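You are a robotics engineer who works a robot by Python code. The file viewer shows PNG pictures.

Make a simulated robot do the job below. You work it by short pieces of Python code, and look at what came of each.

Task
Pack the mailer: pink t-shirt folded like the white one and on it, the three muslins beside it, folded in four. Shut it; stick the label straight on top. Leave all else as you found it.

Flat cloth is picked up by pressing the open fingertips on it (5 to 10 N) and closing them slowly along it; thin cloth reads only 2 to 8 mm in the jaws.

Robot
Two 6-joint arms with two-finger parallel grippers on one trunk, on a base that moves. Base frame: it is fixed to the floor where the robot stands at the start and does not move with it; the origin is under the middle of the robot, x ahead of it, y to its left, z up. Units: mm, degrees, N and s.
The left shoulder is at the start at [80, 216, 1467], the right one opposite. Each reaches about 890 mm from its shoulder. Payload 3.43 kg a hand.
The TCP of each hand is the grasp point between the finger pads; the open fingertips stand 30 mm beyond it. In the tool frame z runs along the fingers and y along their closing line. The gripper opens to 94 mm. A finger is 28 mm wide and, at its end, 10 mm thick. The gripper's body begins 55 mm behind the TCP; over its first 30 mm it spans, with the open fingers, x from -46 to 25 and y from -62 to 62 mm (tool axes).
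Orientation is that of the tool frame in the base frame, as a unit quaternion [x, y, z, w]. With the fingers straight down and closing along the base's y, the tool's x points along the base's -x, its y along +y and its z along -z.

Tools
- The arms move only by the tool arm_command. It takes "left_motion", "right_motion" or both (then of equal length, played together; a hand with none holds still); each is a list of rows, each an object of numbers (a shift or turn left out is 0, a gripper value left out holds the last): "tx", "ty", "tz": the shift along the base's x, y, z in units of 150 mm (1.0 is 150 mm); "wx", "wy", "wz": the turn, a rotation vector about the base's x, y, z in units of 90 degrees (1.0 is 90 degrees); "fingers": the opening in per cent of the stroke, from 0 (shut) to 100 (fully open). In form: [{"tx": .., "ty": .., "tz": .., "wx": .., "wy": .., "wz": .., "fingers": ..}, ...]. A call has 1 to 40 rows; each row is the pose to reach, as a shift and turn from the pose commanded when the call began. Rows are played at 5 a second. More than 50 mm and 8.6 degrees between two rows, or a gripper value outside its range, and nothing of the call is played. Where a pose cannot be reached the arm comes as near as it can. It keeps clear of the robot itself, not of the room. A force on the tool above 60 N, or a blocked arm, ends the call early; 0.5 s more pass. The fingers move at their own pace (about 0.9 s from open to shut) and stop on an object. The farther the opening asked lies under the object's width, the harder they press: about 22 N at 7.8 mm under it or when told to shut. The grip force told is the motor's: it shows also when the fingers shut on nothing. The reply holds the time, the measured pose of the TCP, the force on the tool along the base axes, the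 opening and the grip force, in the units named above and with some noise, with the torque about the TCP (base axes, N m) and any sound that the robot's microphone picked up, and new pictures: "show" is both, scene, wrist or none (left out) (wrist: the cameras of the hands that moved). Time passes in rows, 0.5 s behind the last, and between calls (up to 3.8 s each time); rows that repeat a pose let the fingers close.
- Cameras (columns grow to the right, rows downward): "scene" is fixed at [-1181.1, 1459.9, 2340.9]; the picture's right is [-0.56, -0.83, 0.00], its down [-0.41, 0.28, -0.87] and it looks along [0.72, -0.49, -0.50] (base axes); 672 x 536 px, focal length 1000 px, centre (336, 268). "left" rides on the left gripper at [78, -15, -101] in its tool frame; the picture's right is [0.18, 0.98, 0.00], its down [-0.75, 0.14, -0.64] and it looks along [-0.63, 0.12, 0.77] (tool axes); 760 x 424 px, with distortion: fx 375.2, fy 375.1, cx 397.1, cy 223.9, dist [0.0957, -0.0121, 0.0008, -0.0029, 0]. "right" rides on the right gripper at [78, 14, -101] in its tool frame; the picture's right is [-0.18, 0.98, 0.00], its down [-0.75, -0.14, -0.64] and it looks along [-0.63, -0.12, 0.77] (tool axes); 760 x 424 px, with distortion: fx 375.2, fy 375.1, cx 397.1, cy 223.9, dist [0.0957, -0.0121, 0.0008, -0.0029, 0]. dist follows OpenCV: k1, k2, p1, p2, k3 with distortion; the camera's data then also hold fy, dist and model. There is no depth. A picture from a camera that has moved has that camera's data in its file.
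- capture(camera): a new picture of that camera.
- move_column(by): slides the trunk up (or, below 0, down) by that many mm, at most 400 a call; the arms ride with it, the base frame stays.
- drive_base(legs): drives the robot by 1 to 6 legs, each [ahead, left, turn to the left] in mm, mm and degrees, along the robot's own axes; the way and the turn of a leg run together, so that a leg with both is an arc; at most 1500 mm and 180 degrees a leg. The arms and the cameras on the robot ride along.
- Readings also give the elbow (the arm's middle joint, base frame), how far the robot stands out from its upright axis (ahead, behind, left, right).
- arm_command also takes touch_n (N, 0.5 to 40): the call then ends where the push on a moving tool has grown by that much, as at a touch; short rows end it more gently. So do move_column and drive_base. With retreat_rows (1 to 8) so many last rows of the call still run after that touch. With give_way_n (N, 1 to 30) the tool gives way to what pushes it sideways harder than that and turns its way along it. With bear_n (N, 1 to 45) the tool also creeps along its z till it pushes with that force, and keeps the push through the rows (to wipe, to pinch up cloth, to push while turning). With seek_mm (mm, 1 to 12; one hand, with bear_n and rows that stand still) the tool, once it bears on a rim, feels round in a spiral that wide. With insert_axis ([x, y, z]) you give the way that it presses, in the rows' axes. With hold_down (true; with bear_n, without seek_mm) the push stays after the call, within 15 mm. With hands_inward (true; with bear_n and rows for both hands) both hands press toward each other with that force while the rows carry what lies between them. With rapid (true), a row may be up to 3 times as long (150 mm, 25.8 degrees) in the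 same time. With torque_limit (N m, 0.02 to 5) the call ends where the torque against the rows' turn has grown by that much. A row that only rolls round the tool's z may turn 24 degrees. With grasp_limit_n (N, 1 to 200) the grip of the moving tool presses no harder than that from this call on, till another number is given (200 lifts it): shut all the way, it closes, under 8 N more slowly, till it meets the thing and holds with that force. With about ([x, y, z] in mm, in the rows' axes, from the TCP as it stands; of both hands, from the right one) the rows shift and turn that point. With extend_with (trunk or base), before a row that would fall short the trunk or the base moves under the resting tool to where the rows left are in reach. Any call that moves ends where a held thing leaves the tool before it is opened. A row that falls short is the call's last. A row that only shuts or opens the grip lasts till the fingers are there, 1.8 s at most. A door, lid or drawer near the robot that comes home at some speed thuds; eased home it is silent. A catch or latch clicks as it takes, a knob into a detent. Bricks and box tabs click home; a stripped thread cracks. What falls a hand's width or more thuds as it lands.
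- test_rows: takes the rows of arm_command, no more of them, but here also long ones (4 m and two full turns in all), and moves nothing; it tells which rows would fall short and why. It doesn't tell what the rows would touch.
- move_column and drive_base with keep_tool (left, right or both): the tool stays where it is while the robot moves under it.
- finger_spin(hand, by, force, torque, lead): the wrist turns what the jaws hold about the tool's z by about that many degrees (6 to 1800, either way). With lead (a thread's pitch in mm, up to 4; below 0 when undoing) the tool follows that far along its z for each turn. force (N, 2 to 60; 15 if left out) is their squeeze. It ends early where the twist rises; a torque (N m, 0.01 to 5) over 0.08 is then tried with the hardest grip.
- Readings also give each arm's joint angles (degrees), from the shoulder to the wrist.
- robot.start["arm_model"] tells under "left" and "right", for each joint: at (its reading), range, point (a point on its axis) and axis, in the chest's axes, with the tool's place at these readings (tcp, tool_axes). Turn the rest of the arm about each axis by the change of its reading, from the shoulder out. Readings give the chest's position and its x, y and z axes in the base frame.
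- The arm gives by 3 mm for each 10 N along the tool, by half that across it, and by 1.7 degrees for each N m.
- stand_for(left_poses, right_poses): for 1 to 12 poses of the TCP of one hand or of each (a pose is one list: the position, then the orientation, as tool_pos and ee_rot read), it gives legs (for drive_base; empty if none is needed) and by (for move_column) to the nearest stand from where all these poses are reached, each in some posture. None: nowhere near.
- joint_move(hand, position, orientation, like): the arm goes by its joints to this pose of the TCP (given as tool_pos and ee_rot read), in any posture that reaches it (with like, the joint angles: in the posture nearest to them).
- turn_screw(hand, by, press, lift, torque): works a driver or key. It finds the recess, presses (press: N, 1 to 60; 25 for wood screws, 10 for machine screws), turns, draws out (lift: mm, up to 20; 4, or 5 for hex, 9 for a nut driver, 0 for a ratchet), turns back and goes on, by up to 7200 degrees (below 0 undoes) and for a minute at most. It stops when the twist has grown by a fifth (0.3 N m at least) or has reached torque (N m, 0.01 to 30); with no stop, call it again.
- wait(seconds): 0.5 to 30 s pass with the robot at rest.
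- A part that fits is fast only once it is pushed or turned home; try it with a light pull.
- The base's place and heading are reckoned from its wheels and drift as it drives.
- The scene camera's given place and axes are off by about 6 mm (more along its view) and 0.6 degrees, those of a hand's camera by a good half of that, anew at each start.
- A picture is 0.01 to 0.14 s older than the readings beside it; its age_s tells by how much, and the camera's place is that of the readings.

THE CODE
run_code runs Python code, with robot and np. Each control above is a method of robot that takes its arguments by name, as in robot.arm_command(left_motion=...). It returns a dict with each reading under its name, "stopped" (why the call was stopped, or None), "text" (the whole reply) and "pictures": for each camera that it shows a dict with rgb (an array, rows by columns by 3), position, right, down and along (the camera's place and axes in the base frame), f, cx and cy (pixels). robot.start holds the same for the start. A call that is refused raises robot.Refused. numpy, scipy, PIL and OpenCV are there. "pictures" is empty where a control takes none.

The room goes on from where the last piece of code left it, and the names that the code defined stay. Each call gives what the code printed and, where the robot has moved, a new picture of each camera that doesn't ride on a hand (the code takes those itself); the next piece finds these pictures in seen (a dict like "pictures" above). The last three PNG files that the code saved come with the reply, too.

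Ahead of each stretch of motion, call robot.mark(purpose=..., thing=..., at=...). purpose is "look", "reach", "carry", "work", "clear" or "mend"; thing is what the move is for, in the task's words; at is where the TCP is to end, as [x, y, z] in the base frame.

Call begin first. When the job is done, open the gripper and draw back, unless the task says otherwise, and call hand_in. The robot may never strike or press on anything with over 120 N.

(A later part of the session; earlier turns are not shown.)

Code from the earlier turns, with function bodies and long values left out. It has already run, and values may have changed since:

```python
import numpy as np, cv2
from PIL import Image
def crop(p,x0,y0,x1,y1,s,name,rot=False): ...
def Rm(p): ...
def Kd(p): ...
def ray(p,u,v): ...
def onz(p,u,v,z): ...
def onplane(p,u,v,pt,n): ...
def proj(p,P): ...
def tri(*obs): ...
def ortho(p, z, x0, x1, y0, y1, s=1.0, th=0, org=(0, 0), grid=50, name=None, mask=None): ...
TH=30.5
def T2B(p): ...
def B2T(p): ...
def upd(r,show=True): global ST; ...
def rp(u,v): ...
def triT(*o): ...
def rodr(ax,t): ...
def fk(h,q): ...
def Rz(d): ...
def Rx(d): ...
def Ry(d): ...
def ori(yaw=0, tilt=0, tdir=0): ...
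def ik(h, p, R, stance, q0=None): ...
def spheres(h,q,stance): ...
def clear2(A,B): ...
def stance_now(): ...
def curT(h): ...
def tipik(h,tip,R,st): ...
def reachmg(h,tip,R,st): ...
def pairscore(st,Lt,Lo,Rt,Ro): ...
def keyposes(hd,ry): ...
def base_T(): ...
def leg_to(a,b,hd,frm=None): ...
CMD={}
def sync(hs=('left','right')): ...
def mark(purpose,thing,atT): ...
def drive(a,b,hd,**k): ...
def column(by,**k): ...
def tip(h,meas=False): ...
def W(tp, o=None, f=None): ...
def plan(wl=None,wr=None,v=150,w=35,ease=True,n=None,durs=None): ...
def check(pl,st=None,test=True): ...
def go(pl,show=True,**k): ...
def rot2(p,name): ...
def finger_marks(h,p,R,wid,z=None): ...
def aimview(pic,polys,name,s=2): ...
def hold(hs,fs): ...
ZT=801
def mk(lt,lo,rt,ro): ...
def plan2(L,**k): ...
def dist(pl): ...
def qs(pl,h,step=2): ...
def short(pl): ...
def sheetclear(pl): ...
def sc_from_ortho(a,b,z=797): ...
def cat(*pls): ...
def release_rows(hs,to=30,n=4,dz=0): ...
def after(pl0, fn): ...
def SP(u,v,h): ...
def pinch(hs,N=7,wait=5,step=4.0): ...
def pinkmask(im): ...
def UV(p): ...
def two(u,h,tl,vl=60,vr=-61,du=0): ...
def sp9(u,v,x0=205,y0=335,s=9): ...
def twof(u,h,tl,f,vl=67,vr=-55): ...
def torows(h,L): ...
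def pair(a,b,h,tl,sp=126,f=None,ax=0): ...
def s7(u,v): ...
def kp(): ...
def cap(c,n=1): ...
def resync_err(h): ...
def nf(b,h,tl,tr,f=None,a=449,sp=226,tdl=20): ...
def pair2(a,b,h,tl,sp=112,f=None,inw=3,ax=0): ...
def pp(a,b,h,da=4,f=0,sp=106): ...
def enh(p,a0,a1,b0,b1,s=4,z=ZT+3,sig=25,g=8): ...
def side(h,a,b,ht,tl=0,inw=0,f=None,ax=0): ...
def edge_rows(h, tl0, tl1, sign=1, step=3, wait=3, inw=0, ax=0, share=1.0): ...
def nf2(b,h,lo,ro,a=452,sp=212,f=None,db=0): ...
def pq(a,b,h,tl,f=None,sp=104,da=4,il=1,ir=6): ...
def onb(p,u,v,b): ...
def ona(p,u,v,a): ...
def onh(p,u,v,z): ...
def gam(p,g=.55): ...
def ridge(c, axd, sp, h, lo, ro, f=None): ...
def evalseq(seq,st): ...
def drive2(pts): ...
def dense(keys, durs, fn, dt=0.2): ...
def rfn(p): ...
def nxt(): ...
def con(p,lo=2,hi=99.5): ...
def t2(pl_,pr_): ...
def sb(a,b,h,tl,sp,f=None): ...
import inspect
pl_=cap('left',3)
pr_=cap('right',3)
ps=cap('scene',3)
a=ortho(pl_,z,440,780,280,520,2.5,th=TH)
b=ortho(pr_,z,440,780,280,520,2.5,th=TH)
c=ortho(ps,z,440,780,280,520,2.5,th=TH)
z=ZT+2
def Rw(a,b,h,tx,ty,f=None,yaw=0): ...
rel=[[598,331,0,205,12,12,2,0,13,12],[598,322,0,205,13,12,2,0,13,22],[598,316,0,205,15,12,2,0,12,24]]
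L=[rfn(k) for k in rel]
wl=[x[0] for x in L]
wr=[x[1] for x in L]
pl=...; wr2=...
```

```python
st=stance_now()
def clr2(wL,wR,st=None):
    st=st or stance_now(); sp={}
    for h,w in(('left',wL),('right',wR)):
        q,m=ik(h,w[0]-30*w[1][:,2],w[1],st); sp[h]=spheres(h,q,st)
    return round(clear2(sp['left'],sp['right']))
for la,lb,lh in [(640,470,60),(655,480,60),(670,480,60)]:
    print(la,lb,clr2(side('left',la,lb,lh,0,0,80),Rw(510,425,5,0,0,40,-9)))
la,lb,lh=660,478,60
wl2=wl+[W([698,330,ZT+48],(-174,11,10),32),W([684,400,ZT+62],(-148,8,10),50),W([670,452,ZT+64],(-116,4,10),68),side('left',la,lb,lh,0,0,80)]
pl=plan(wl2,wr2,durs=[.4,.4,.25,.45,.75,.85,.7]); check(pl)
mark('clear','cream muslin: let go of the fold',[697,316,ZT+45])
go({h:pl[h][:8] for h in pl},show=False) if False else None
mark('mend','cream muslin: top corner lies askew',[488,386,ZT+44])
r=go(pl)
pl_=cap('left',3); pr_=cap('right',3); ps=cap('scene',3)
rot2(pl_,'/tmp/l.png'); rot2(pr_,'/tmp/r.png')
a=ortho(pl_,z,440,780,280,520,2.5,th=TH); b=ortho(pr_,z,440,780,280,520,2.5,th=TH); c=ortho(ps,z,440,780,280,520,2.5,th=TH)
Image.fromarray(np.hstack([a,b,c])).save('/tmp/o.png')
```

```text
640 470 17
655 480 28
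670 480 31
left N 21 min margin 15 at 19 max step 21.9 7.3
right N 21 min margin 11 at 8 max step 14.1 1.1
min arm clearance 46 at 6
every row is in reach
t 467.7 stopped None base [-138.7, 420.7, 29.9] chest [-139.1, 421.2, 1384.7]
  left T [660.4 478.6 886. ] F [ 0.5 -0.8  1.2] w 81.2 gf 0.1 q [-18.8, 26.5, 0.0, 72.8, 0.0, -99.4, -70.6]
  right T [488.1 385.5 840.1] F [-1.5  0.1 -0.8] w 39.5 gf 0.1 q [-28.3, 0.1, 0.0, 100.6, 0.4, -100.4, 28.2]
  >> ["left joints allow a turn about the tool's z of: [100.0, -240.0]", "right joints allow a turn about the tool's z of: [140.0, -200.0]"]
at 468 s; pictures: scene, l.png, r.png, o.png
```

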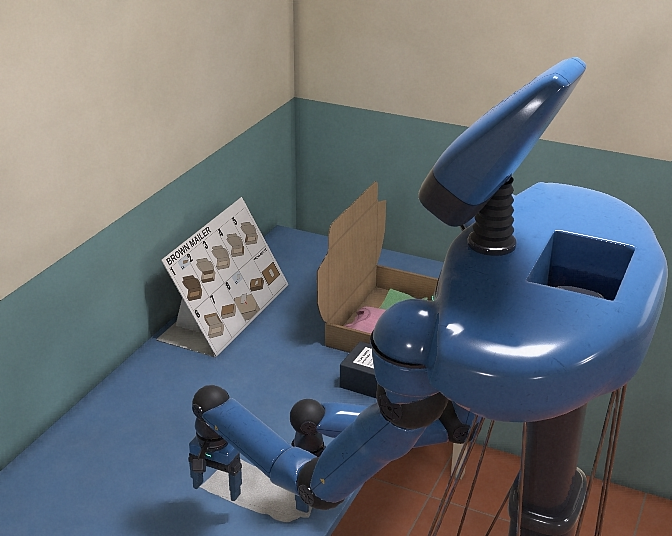

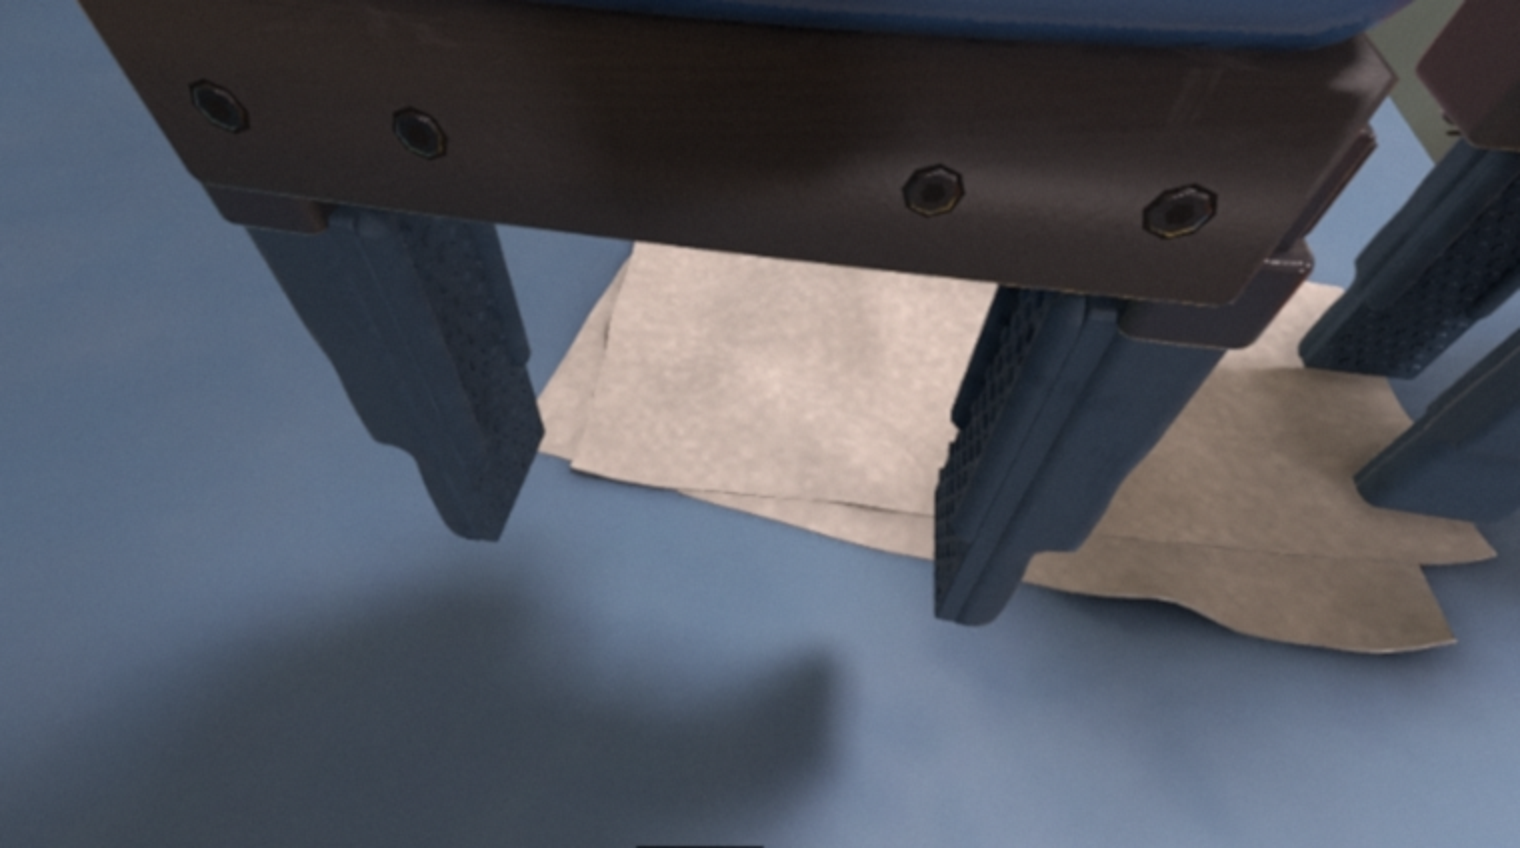

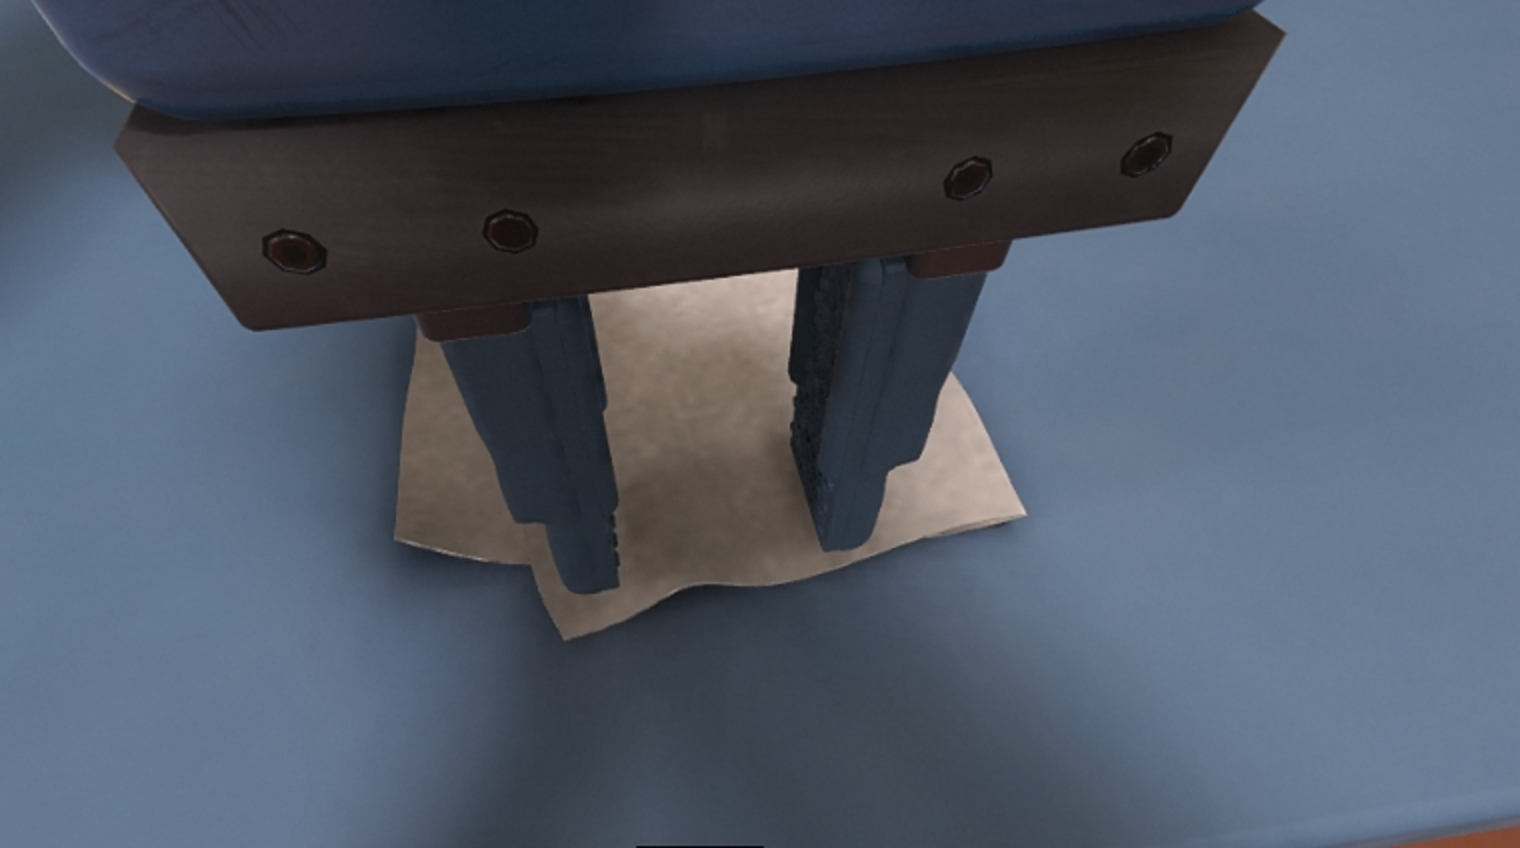

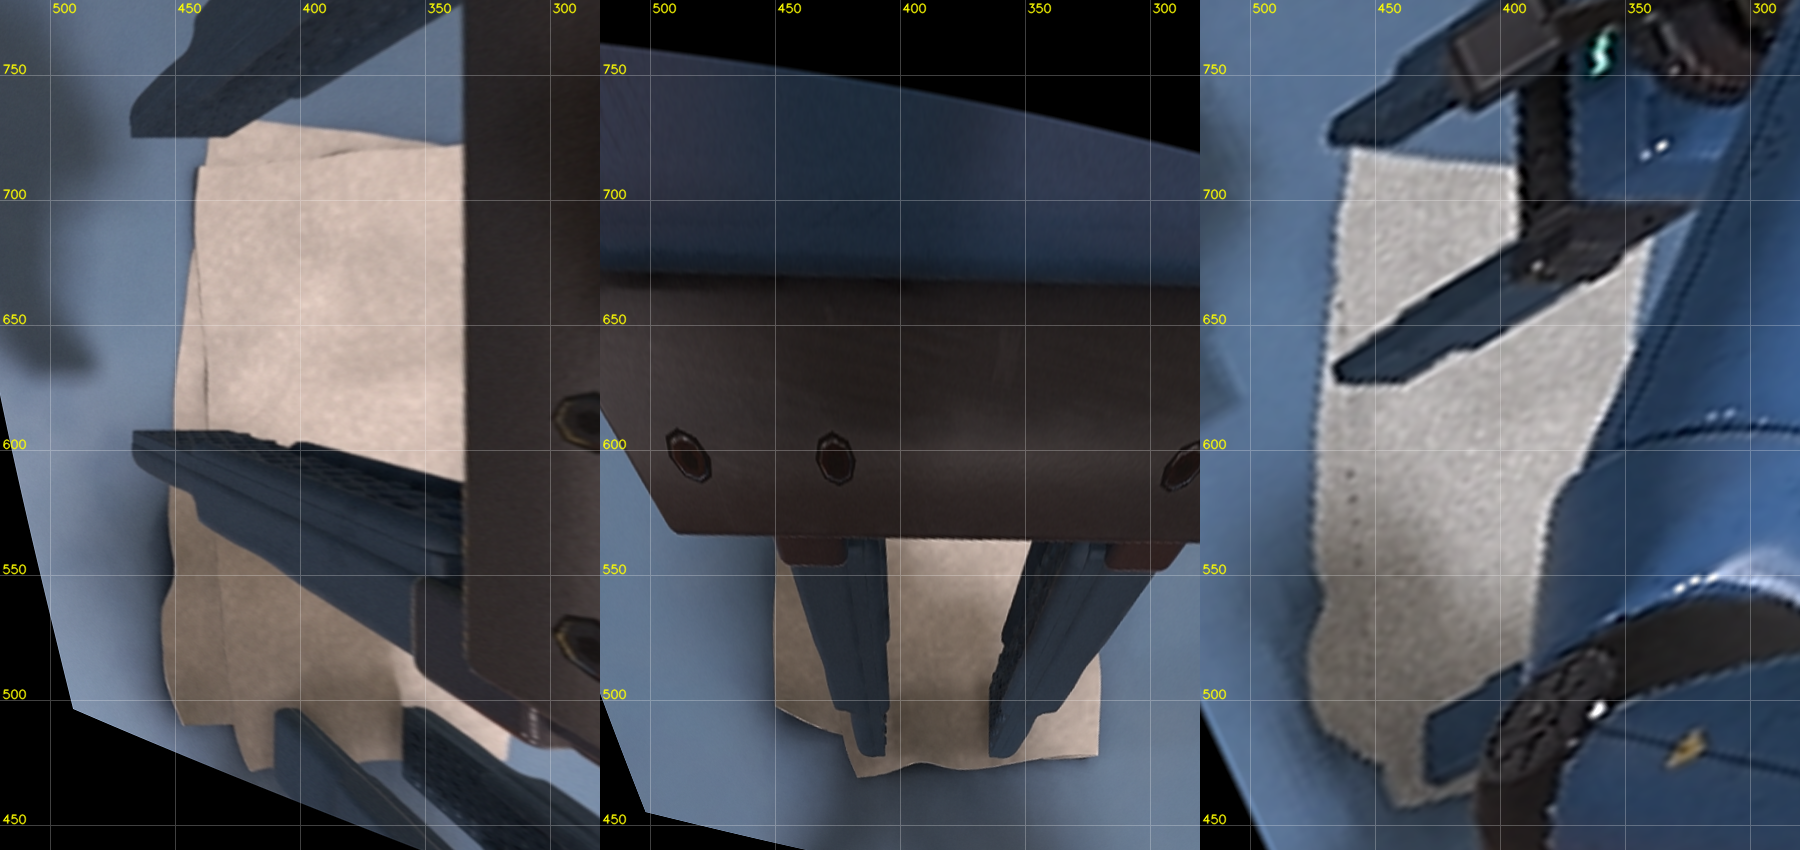

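```python
print('low',triT((pl_,1456,641),(pr_,394,539)))
print('top',triT((pl_,1497,555),(pr_,566,640)))
print('fold near',onh(pr_,1026,516,ZT+3))
print('far top',onh(pl_,571,465,ZT+3), 'far low approx',onh(pl_,520,447,ZT+1))
```

```text
low (array([744.6, 426.9, 930.3]), [109.1, 109.1])
top (array([1049.2,  458.5,  925.5]), [34.1, 34.1])
fold near [477.  321.6 804. ]
far top [713.1 440.1 804. ] far low approx [731.  435.3 802. ]
at 468 s; pictures: none, as the robot has not moved
```

```python
def triR(*o): return triT(*[(p,*rp(u,v)) for p,u,v in o])
print('low',triR((pl_,1456,641),(pr_,394,539)))
print('top',triR((pl_,1497,555),(pr_,566,640)))
```

```text
low (array([494.2, 448.9, 807.6]), [0.7, 0.7])
top (array([469.6, 417.5, 800.8]), [0.6, 0.6])
at 468 s; pictures: none, as the robot has not moved
```

```python
mark('mend','cream muslin: slide the top corner onto the lower one',[497,400,ZT+32])
pl=plan(None,[Rw(487,385,4,0,0,40)],durs=[.3]); go(pl,show=False)
p0,R0=CMD['right']
rows=[(p0,R0,40)]*4+[(p0+np.array([9,14,0])*s,Rz(-3.5*s)@R0,40) for s in (.15,.4,.7,.92,1)]
r=go({'right':rows},bear_n=4)
pl_=cap('left',3); pr_=cap('right',3)
rot2(pl_,'/tmp/l.png'); rot2(pr_,'/tmp/r.png')
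a=ortho(pl_,z,440,780,280,520,2.5,th=TH); b=ortho(pr_,z,440,780,280,520,2.5,th=TH)
Image.fromarray(np.hstack([a,b])).save('/tmp/o.png')
```

```text
>> ["right joints allow a turn about the tool's z of: [140.0, -200.0]"]
t 470.9 stopped None base [-138.7, 420.8, 29.9] chest [-139.3, 420.8, 1384.7]
  left T [660.3 478.4 886.3] F [ 0.5 -0.8  1.1] w 81.2 gf 0.0 q [-18.8, 26.5, 0.0, 72.8, 0.0, -99.4, -70.6]
  right T [495.3 398.2 832.3] F [-1.2 -1.4  3.7] w 39.5 gf 0.6 q [-29.7, 2.2, 0.0, 96.9, 0.1, -98.8, 32.9]
  >> ["right joints allow a turn about the tool's z of: [140.0, -200.0]"]
at 471 s; pictures: scene, l.png, r.png, o.png
```

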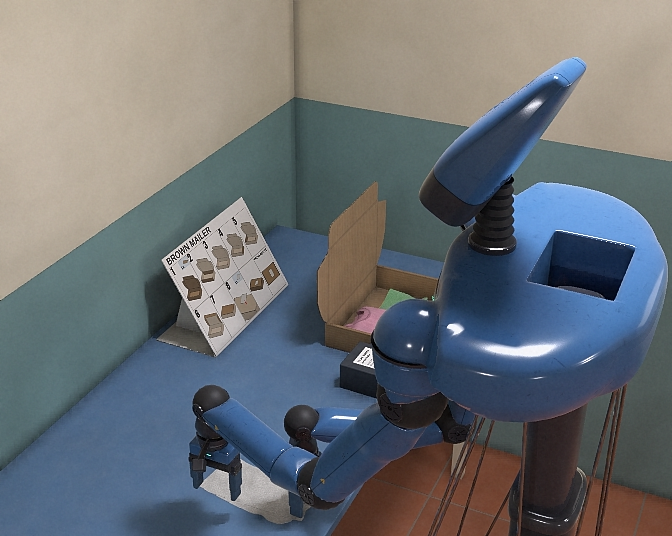

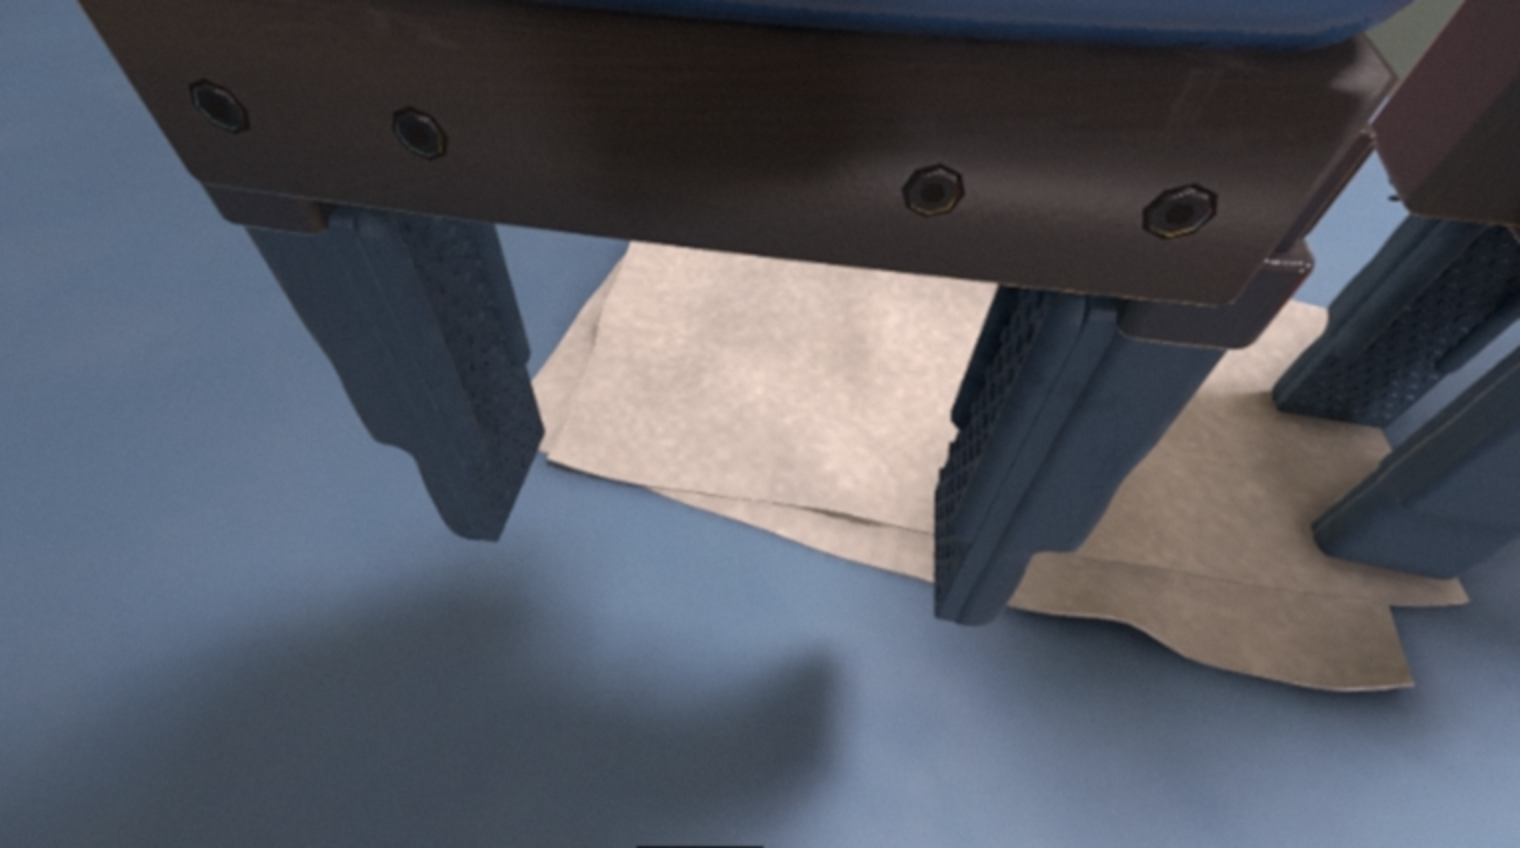

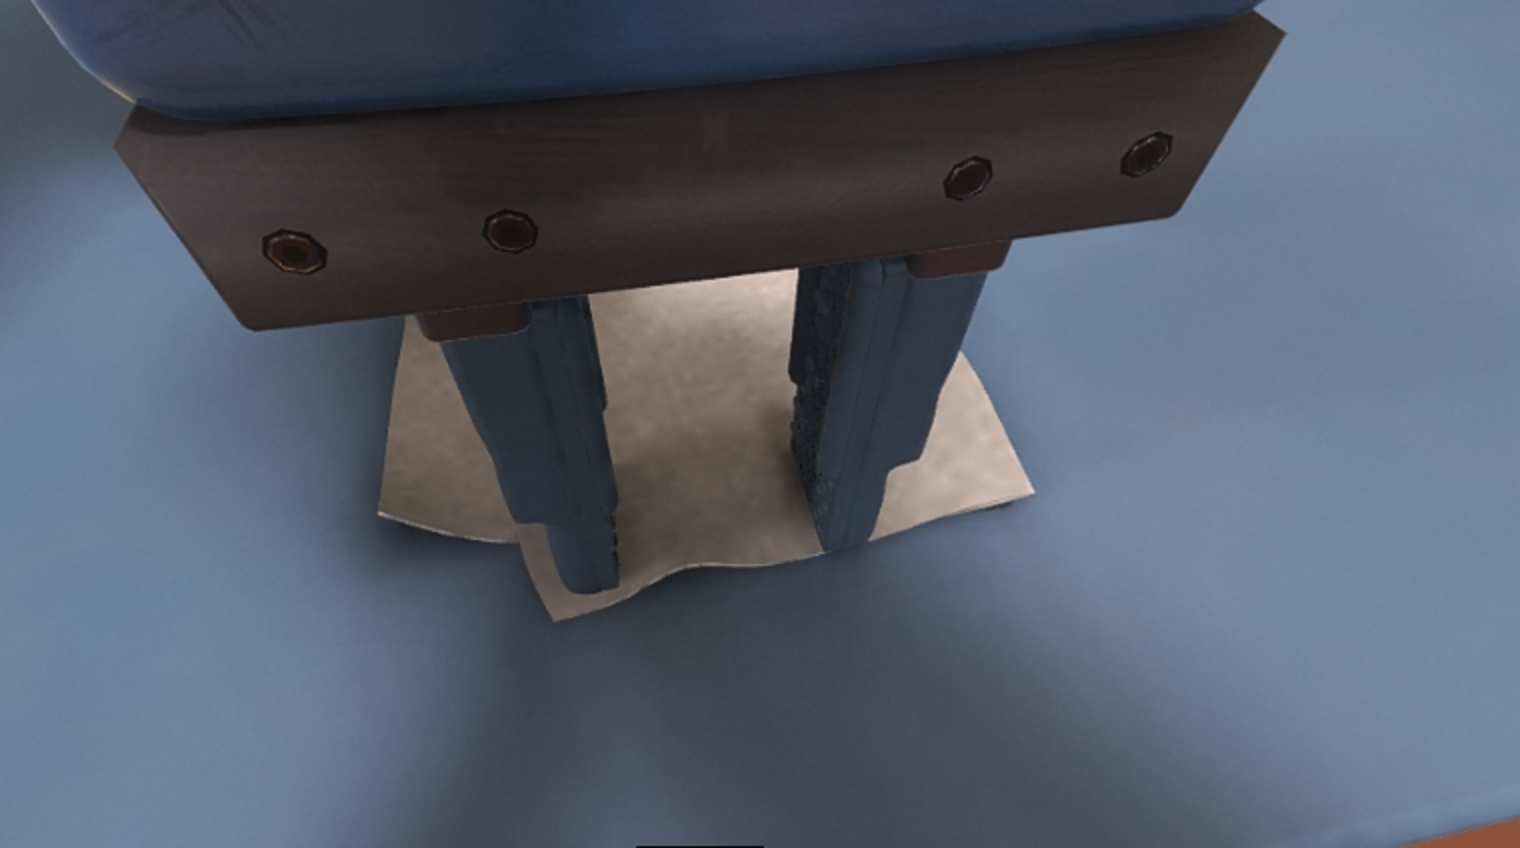

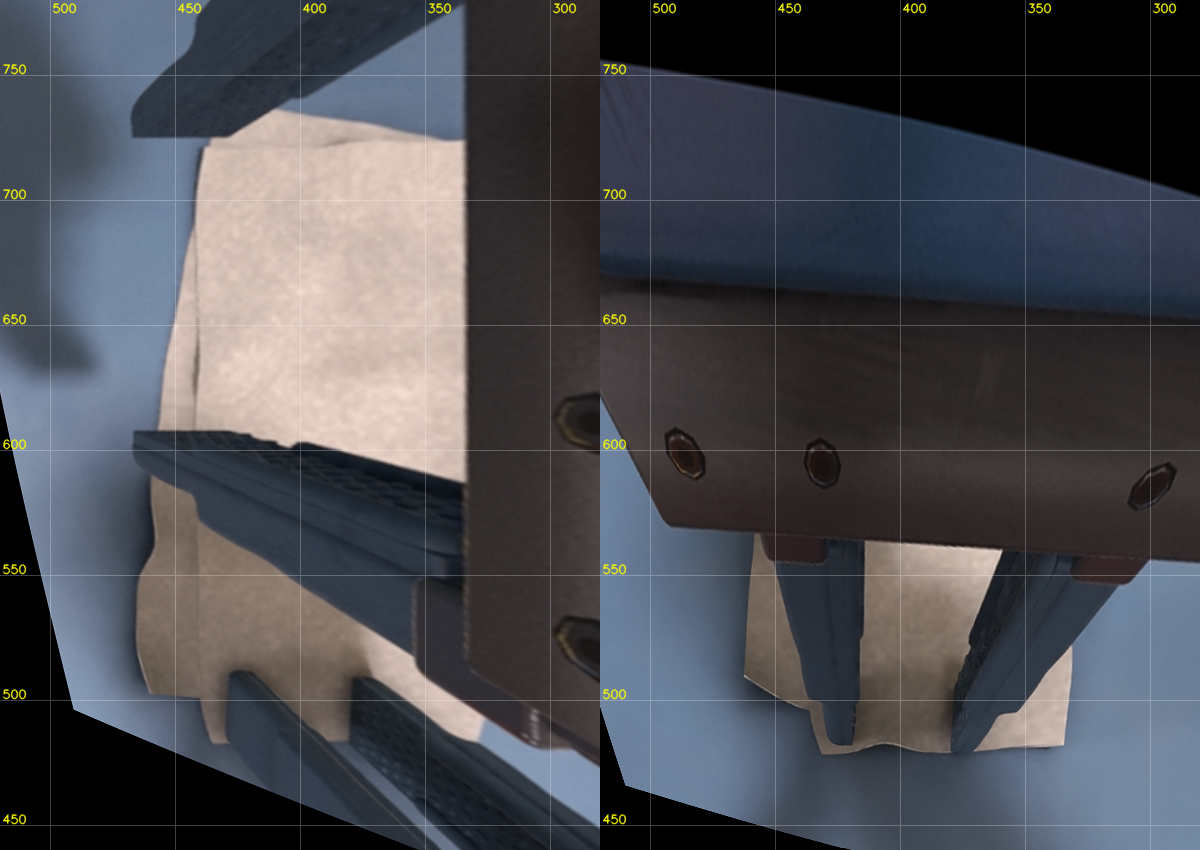

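```python
mark('mend','cream muslin: slide the top corner onto the lower one',[500,448,ZT+34])
wr=[Rw(495,399,12,3,0,40,-3.5),Rw(496,408,19,10,0,0,-3),Rw(497.5,417,16,17,0,0,-2),Rw(499,419,9.5,18,0,0,-2)]
pl=plan(None,wr,durs=[.25,.5,.45,.35]); check(pl); r=go(pl)
pl_=cap('left',3); pr_=cap('right',3)
rot2(pl_,'/tmp/l.png'); rot2(pr_,'/tmp/r.png')
a=ortho(pl_,z,440,780,280,520,2.5,th=TH); b=ortho(pr_,z,440,780,280,520,2.5,th=TH)
Image.fromarray(np.hstack([a,b])).save('/tmp/o.png')
```

```text
right N 10 min margin 16 at 0 max step 6.6 2.8
min arm clearance 54 at 4
every row is in reach
t 473.2 stopped None base [-138.7, 420.7, 29.9] chest [-139.1, 421.1, 1384.7]
  left T [660.5 478.4 886.2] F [ 0.4 -0.7  1.1] w 81.2 gf 0.0 q [-18.8, 26.5, 0.0, 72.8, 0.0, -99.4, -70.6]
  right T [490.5 419.  837.6] F [-0.2  0.1  0.2] w 0.0 gf 17.3 q [-38.7, -4.9, 0.0, 103.8, -10.9, -84.5, 40.1]
  >> ["right joints allow a turn about the tool's z of: [130.0, -210.0]"]
at 473 s; pictures: scene, l.png, r.png, o.png
```

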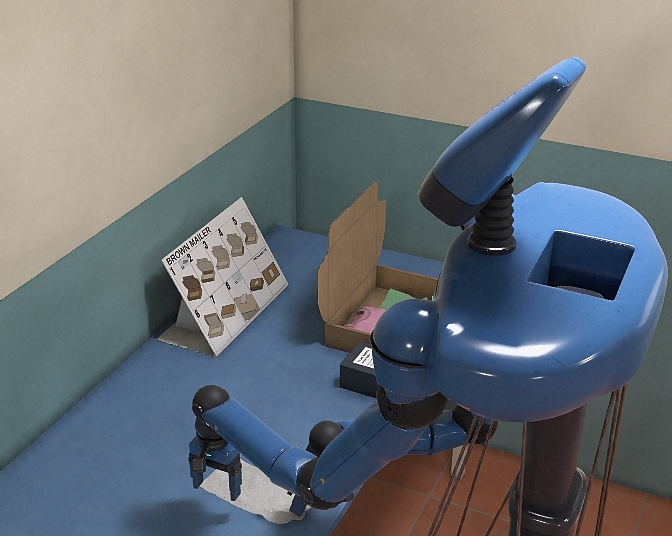

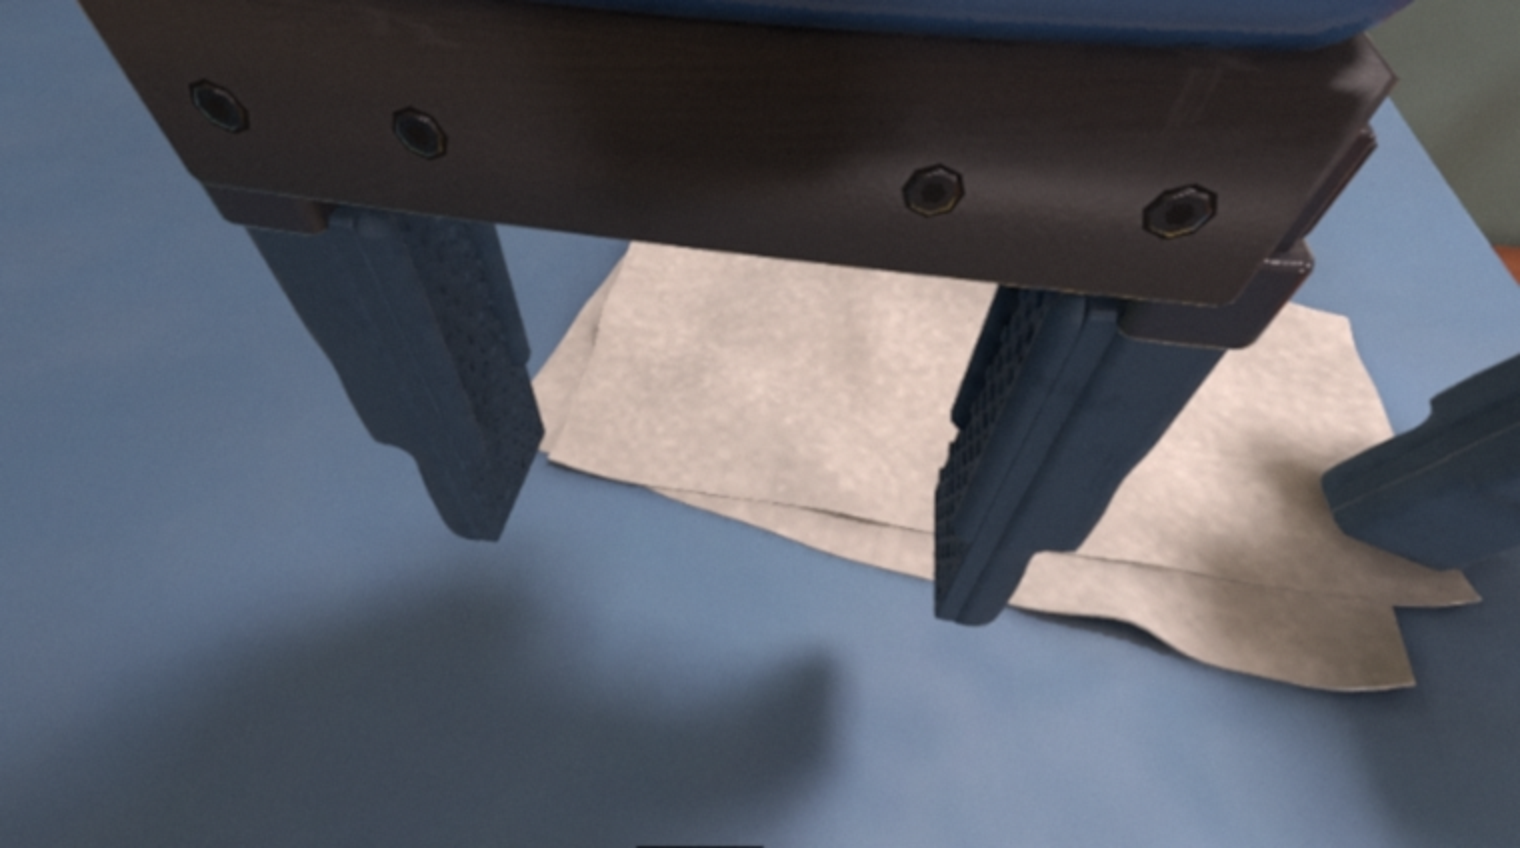

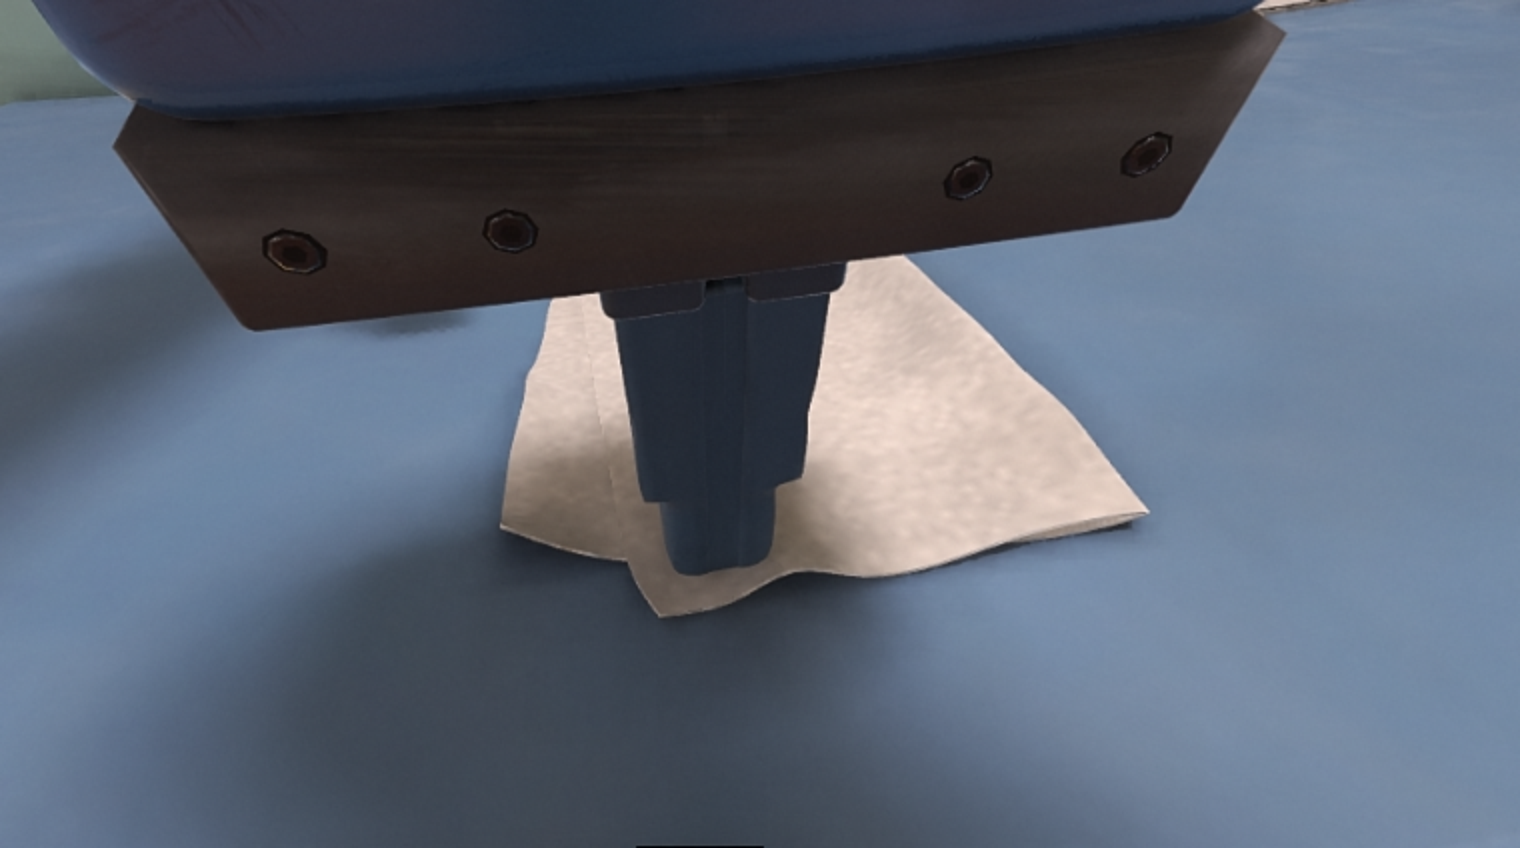

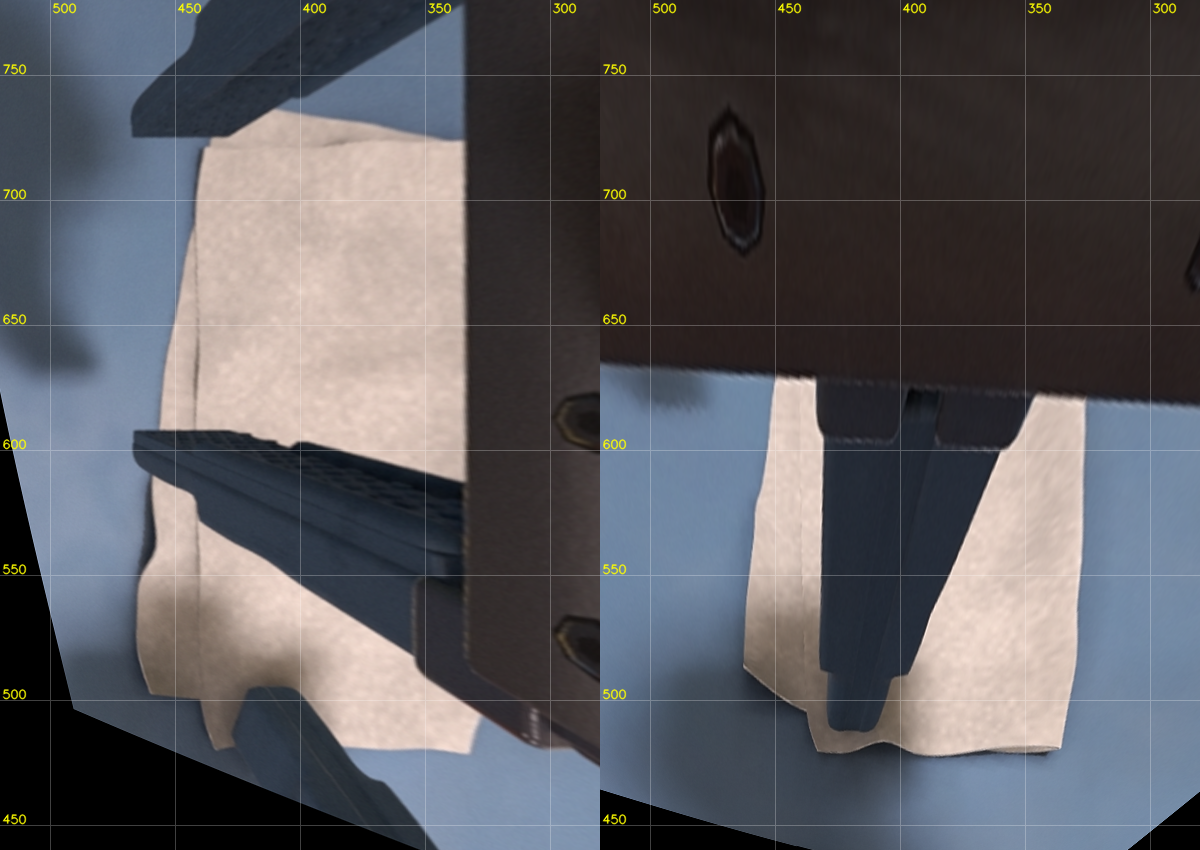

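```python
p0,R0=CMD['right']; d0=np.array([-2.,4,-2.5])
rows=[(p0+d0*.6,R0,0)]+[(p0+d0,R0,0)]*4+[(p0+d0+np.array([4,15,0])*s,Rz(-3*s)@R0,0) for s in (.15,.4,.7,.92,1)]
r=go({'right':rows},bear_n=4)
pl_=cap('left',3); pr_=cap('right',3)
rot2(pl_,'/tmp/l.png'); rot2(pr_,'/tmp/r.png')
a=ortho(pl_,z,440,780,280,520,2.5,th=TH); b=ortho(pr_,z,440,780,280,520,2.5,th=TH)
Image.fromarray(np.hstack([a,b])).save('/tmp/o.png')
```

```text
t 475.6 stopped None base [-138.7, 420.7, 29.9] chest [-139.4, 420.8, 1384.7]
  left T [660.2 478.3 886.3] F [ 0.3 -0.8  1.1] w 81.2 gf 0.0 q [-18.8, 26.5, 0.0, 72.8, 0.0, -99.3, -70.6]
  right T [492.  437.9 834.5] F [-0.5  0.1  3.5] w 0.0 gf 16.6 q [-41.5, -2.5, 0.0, 100.7, -12.4, -85.0, 45.5]
  >> ["right joints allow a turn about the tool's z of: [120.0, -210.0]"]
at 476 s; pictures: scene, l.png, r.png, o.png
```

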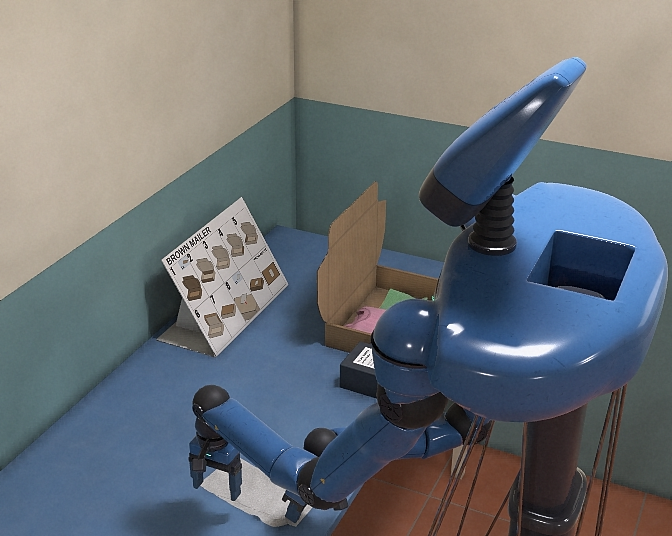

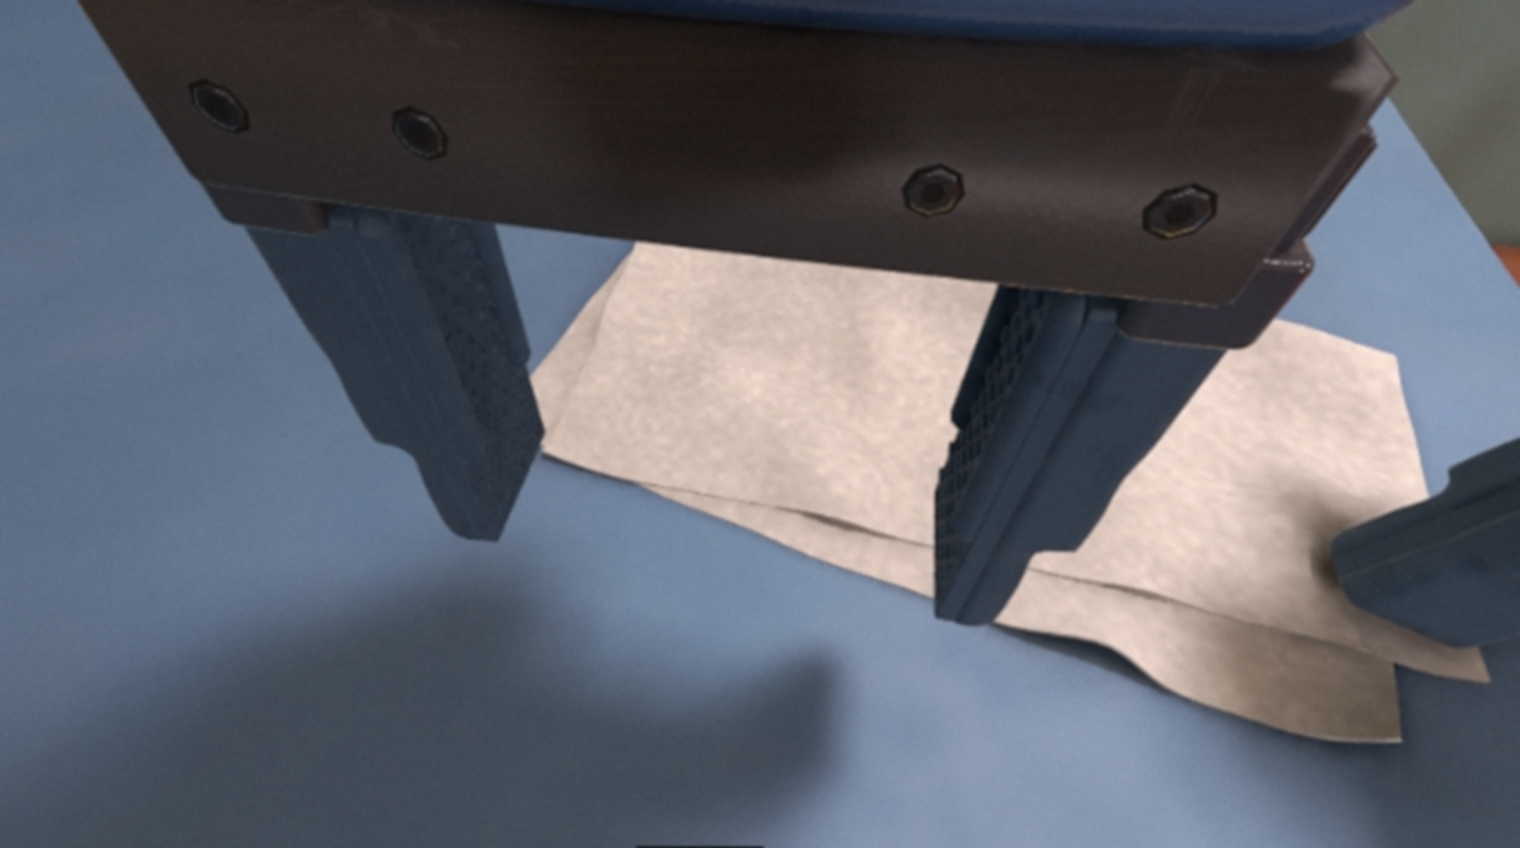

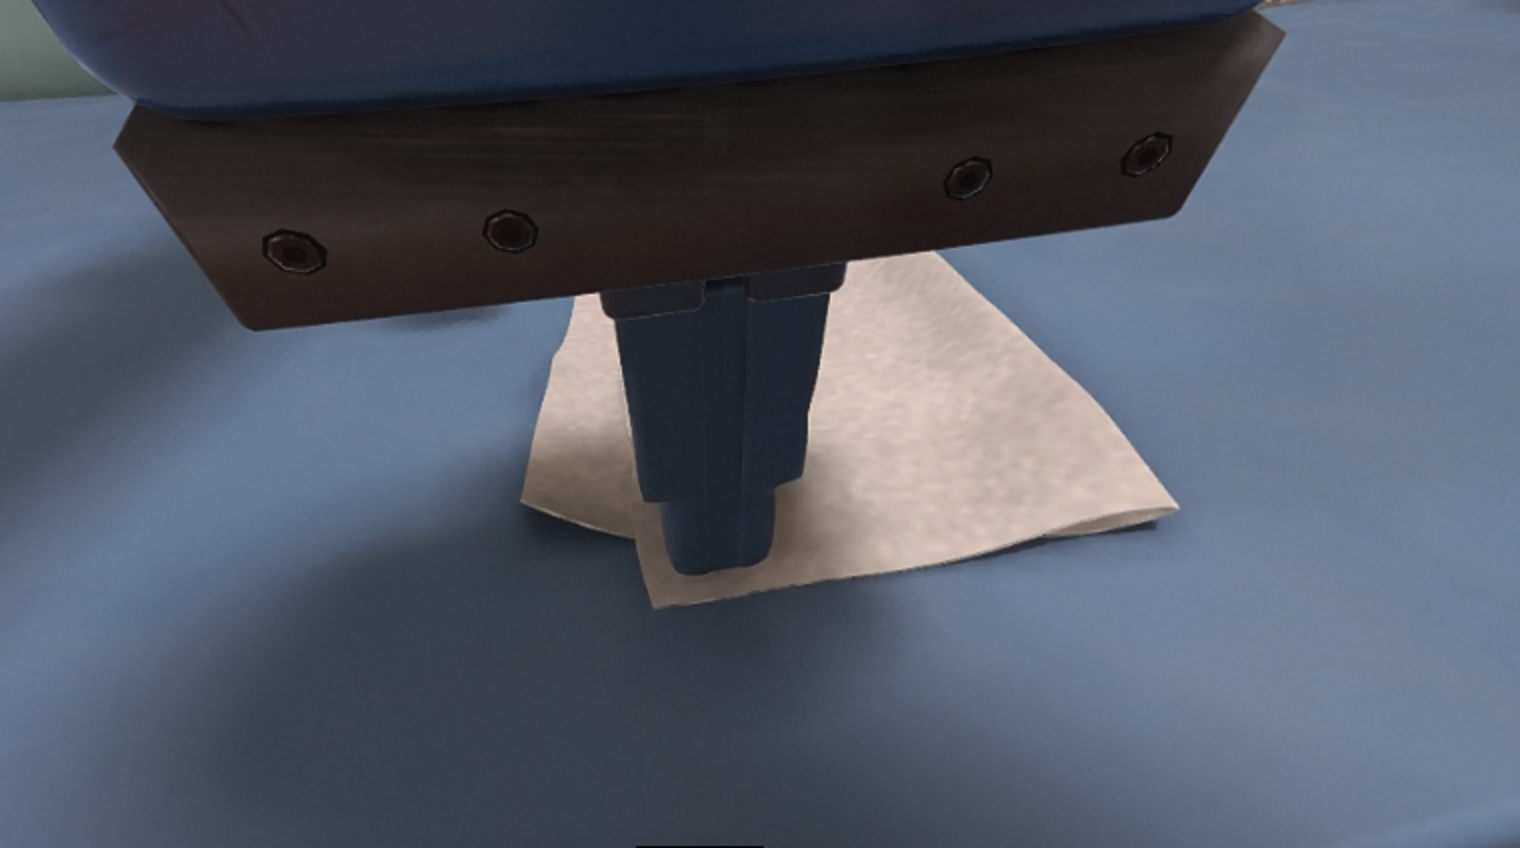

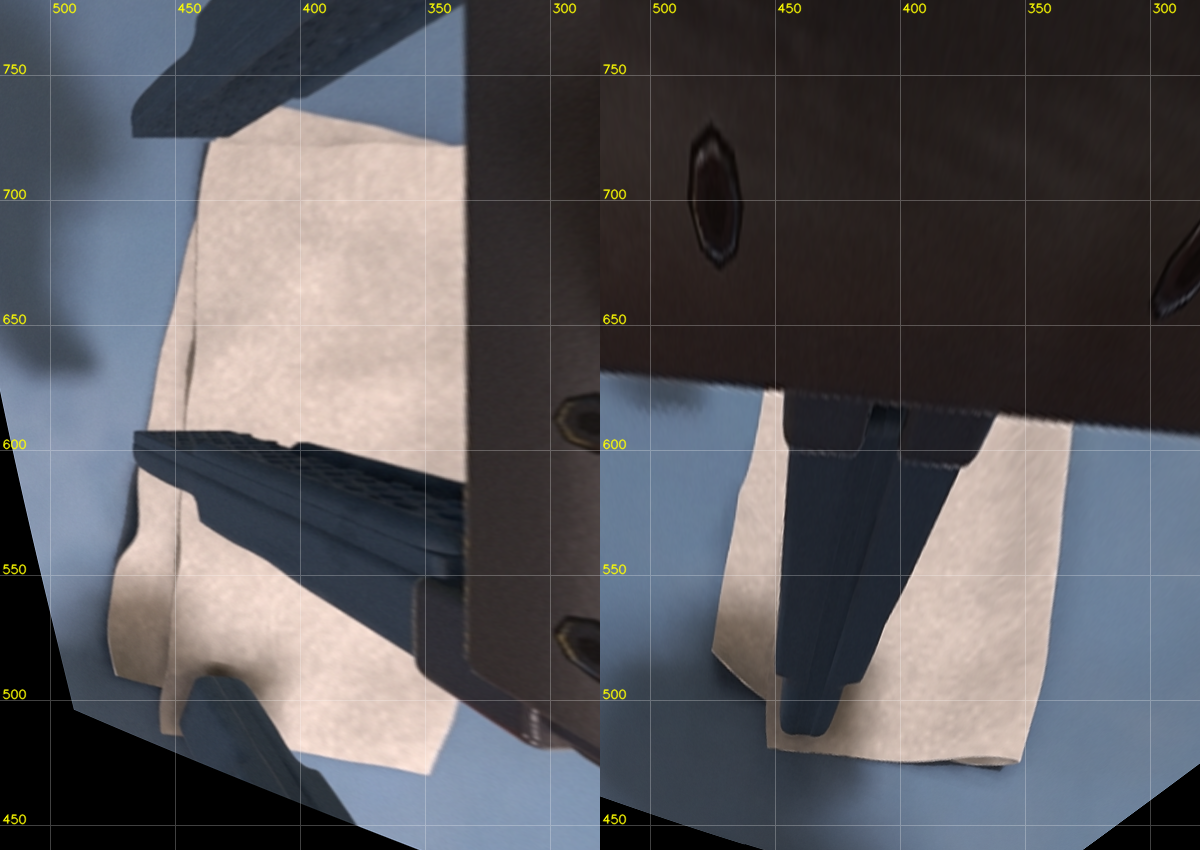

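```python
AX=-7.3; U=Rz(AX)@np.array([1.,0,0]); V=Rz(AX)@np.array([0,1.,0])
def st2(s,t): return (s*U+t*V)[:2]
pL=st2(555,519); pR=st2(555,417)
print(pL,pR)
wl=[side('left',660,478,60,0,0,80),side('left',652,471,57,0,.5,80,-2),side('left',634,457,48,0,1,80,-5),side('left',*pL,34,0,2,80,AX)]
wr=[Rw(503,434,24,16,0,10,-3),Rw(530,392,48,9,3,40,25),Rw(575,352,46,2,7,70,58),side('right',*pR,34,0,9.3,80,AX)]
pl=plan(wl,wr,durs=[.3,.8,.9,.75]); check(pl)
```

```text
[616.4 444.3] [603.5 343.1]
left N 16 min margin 15 at 0 max step 6.5 0.6
right N 16 min margin 14 at 10 max step 15.9 7.0
min arm clearance 26 at 12
every row is in reach
at 476 s; pictures: scene
```

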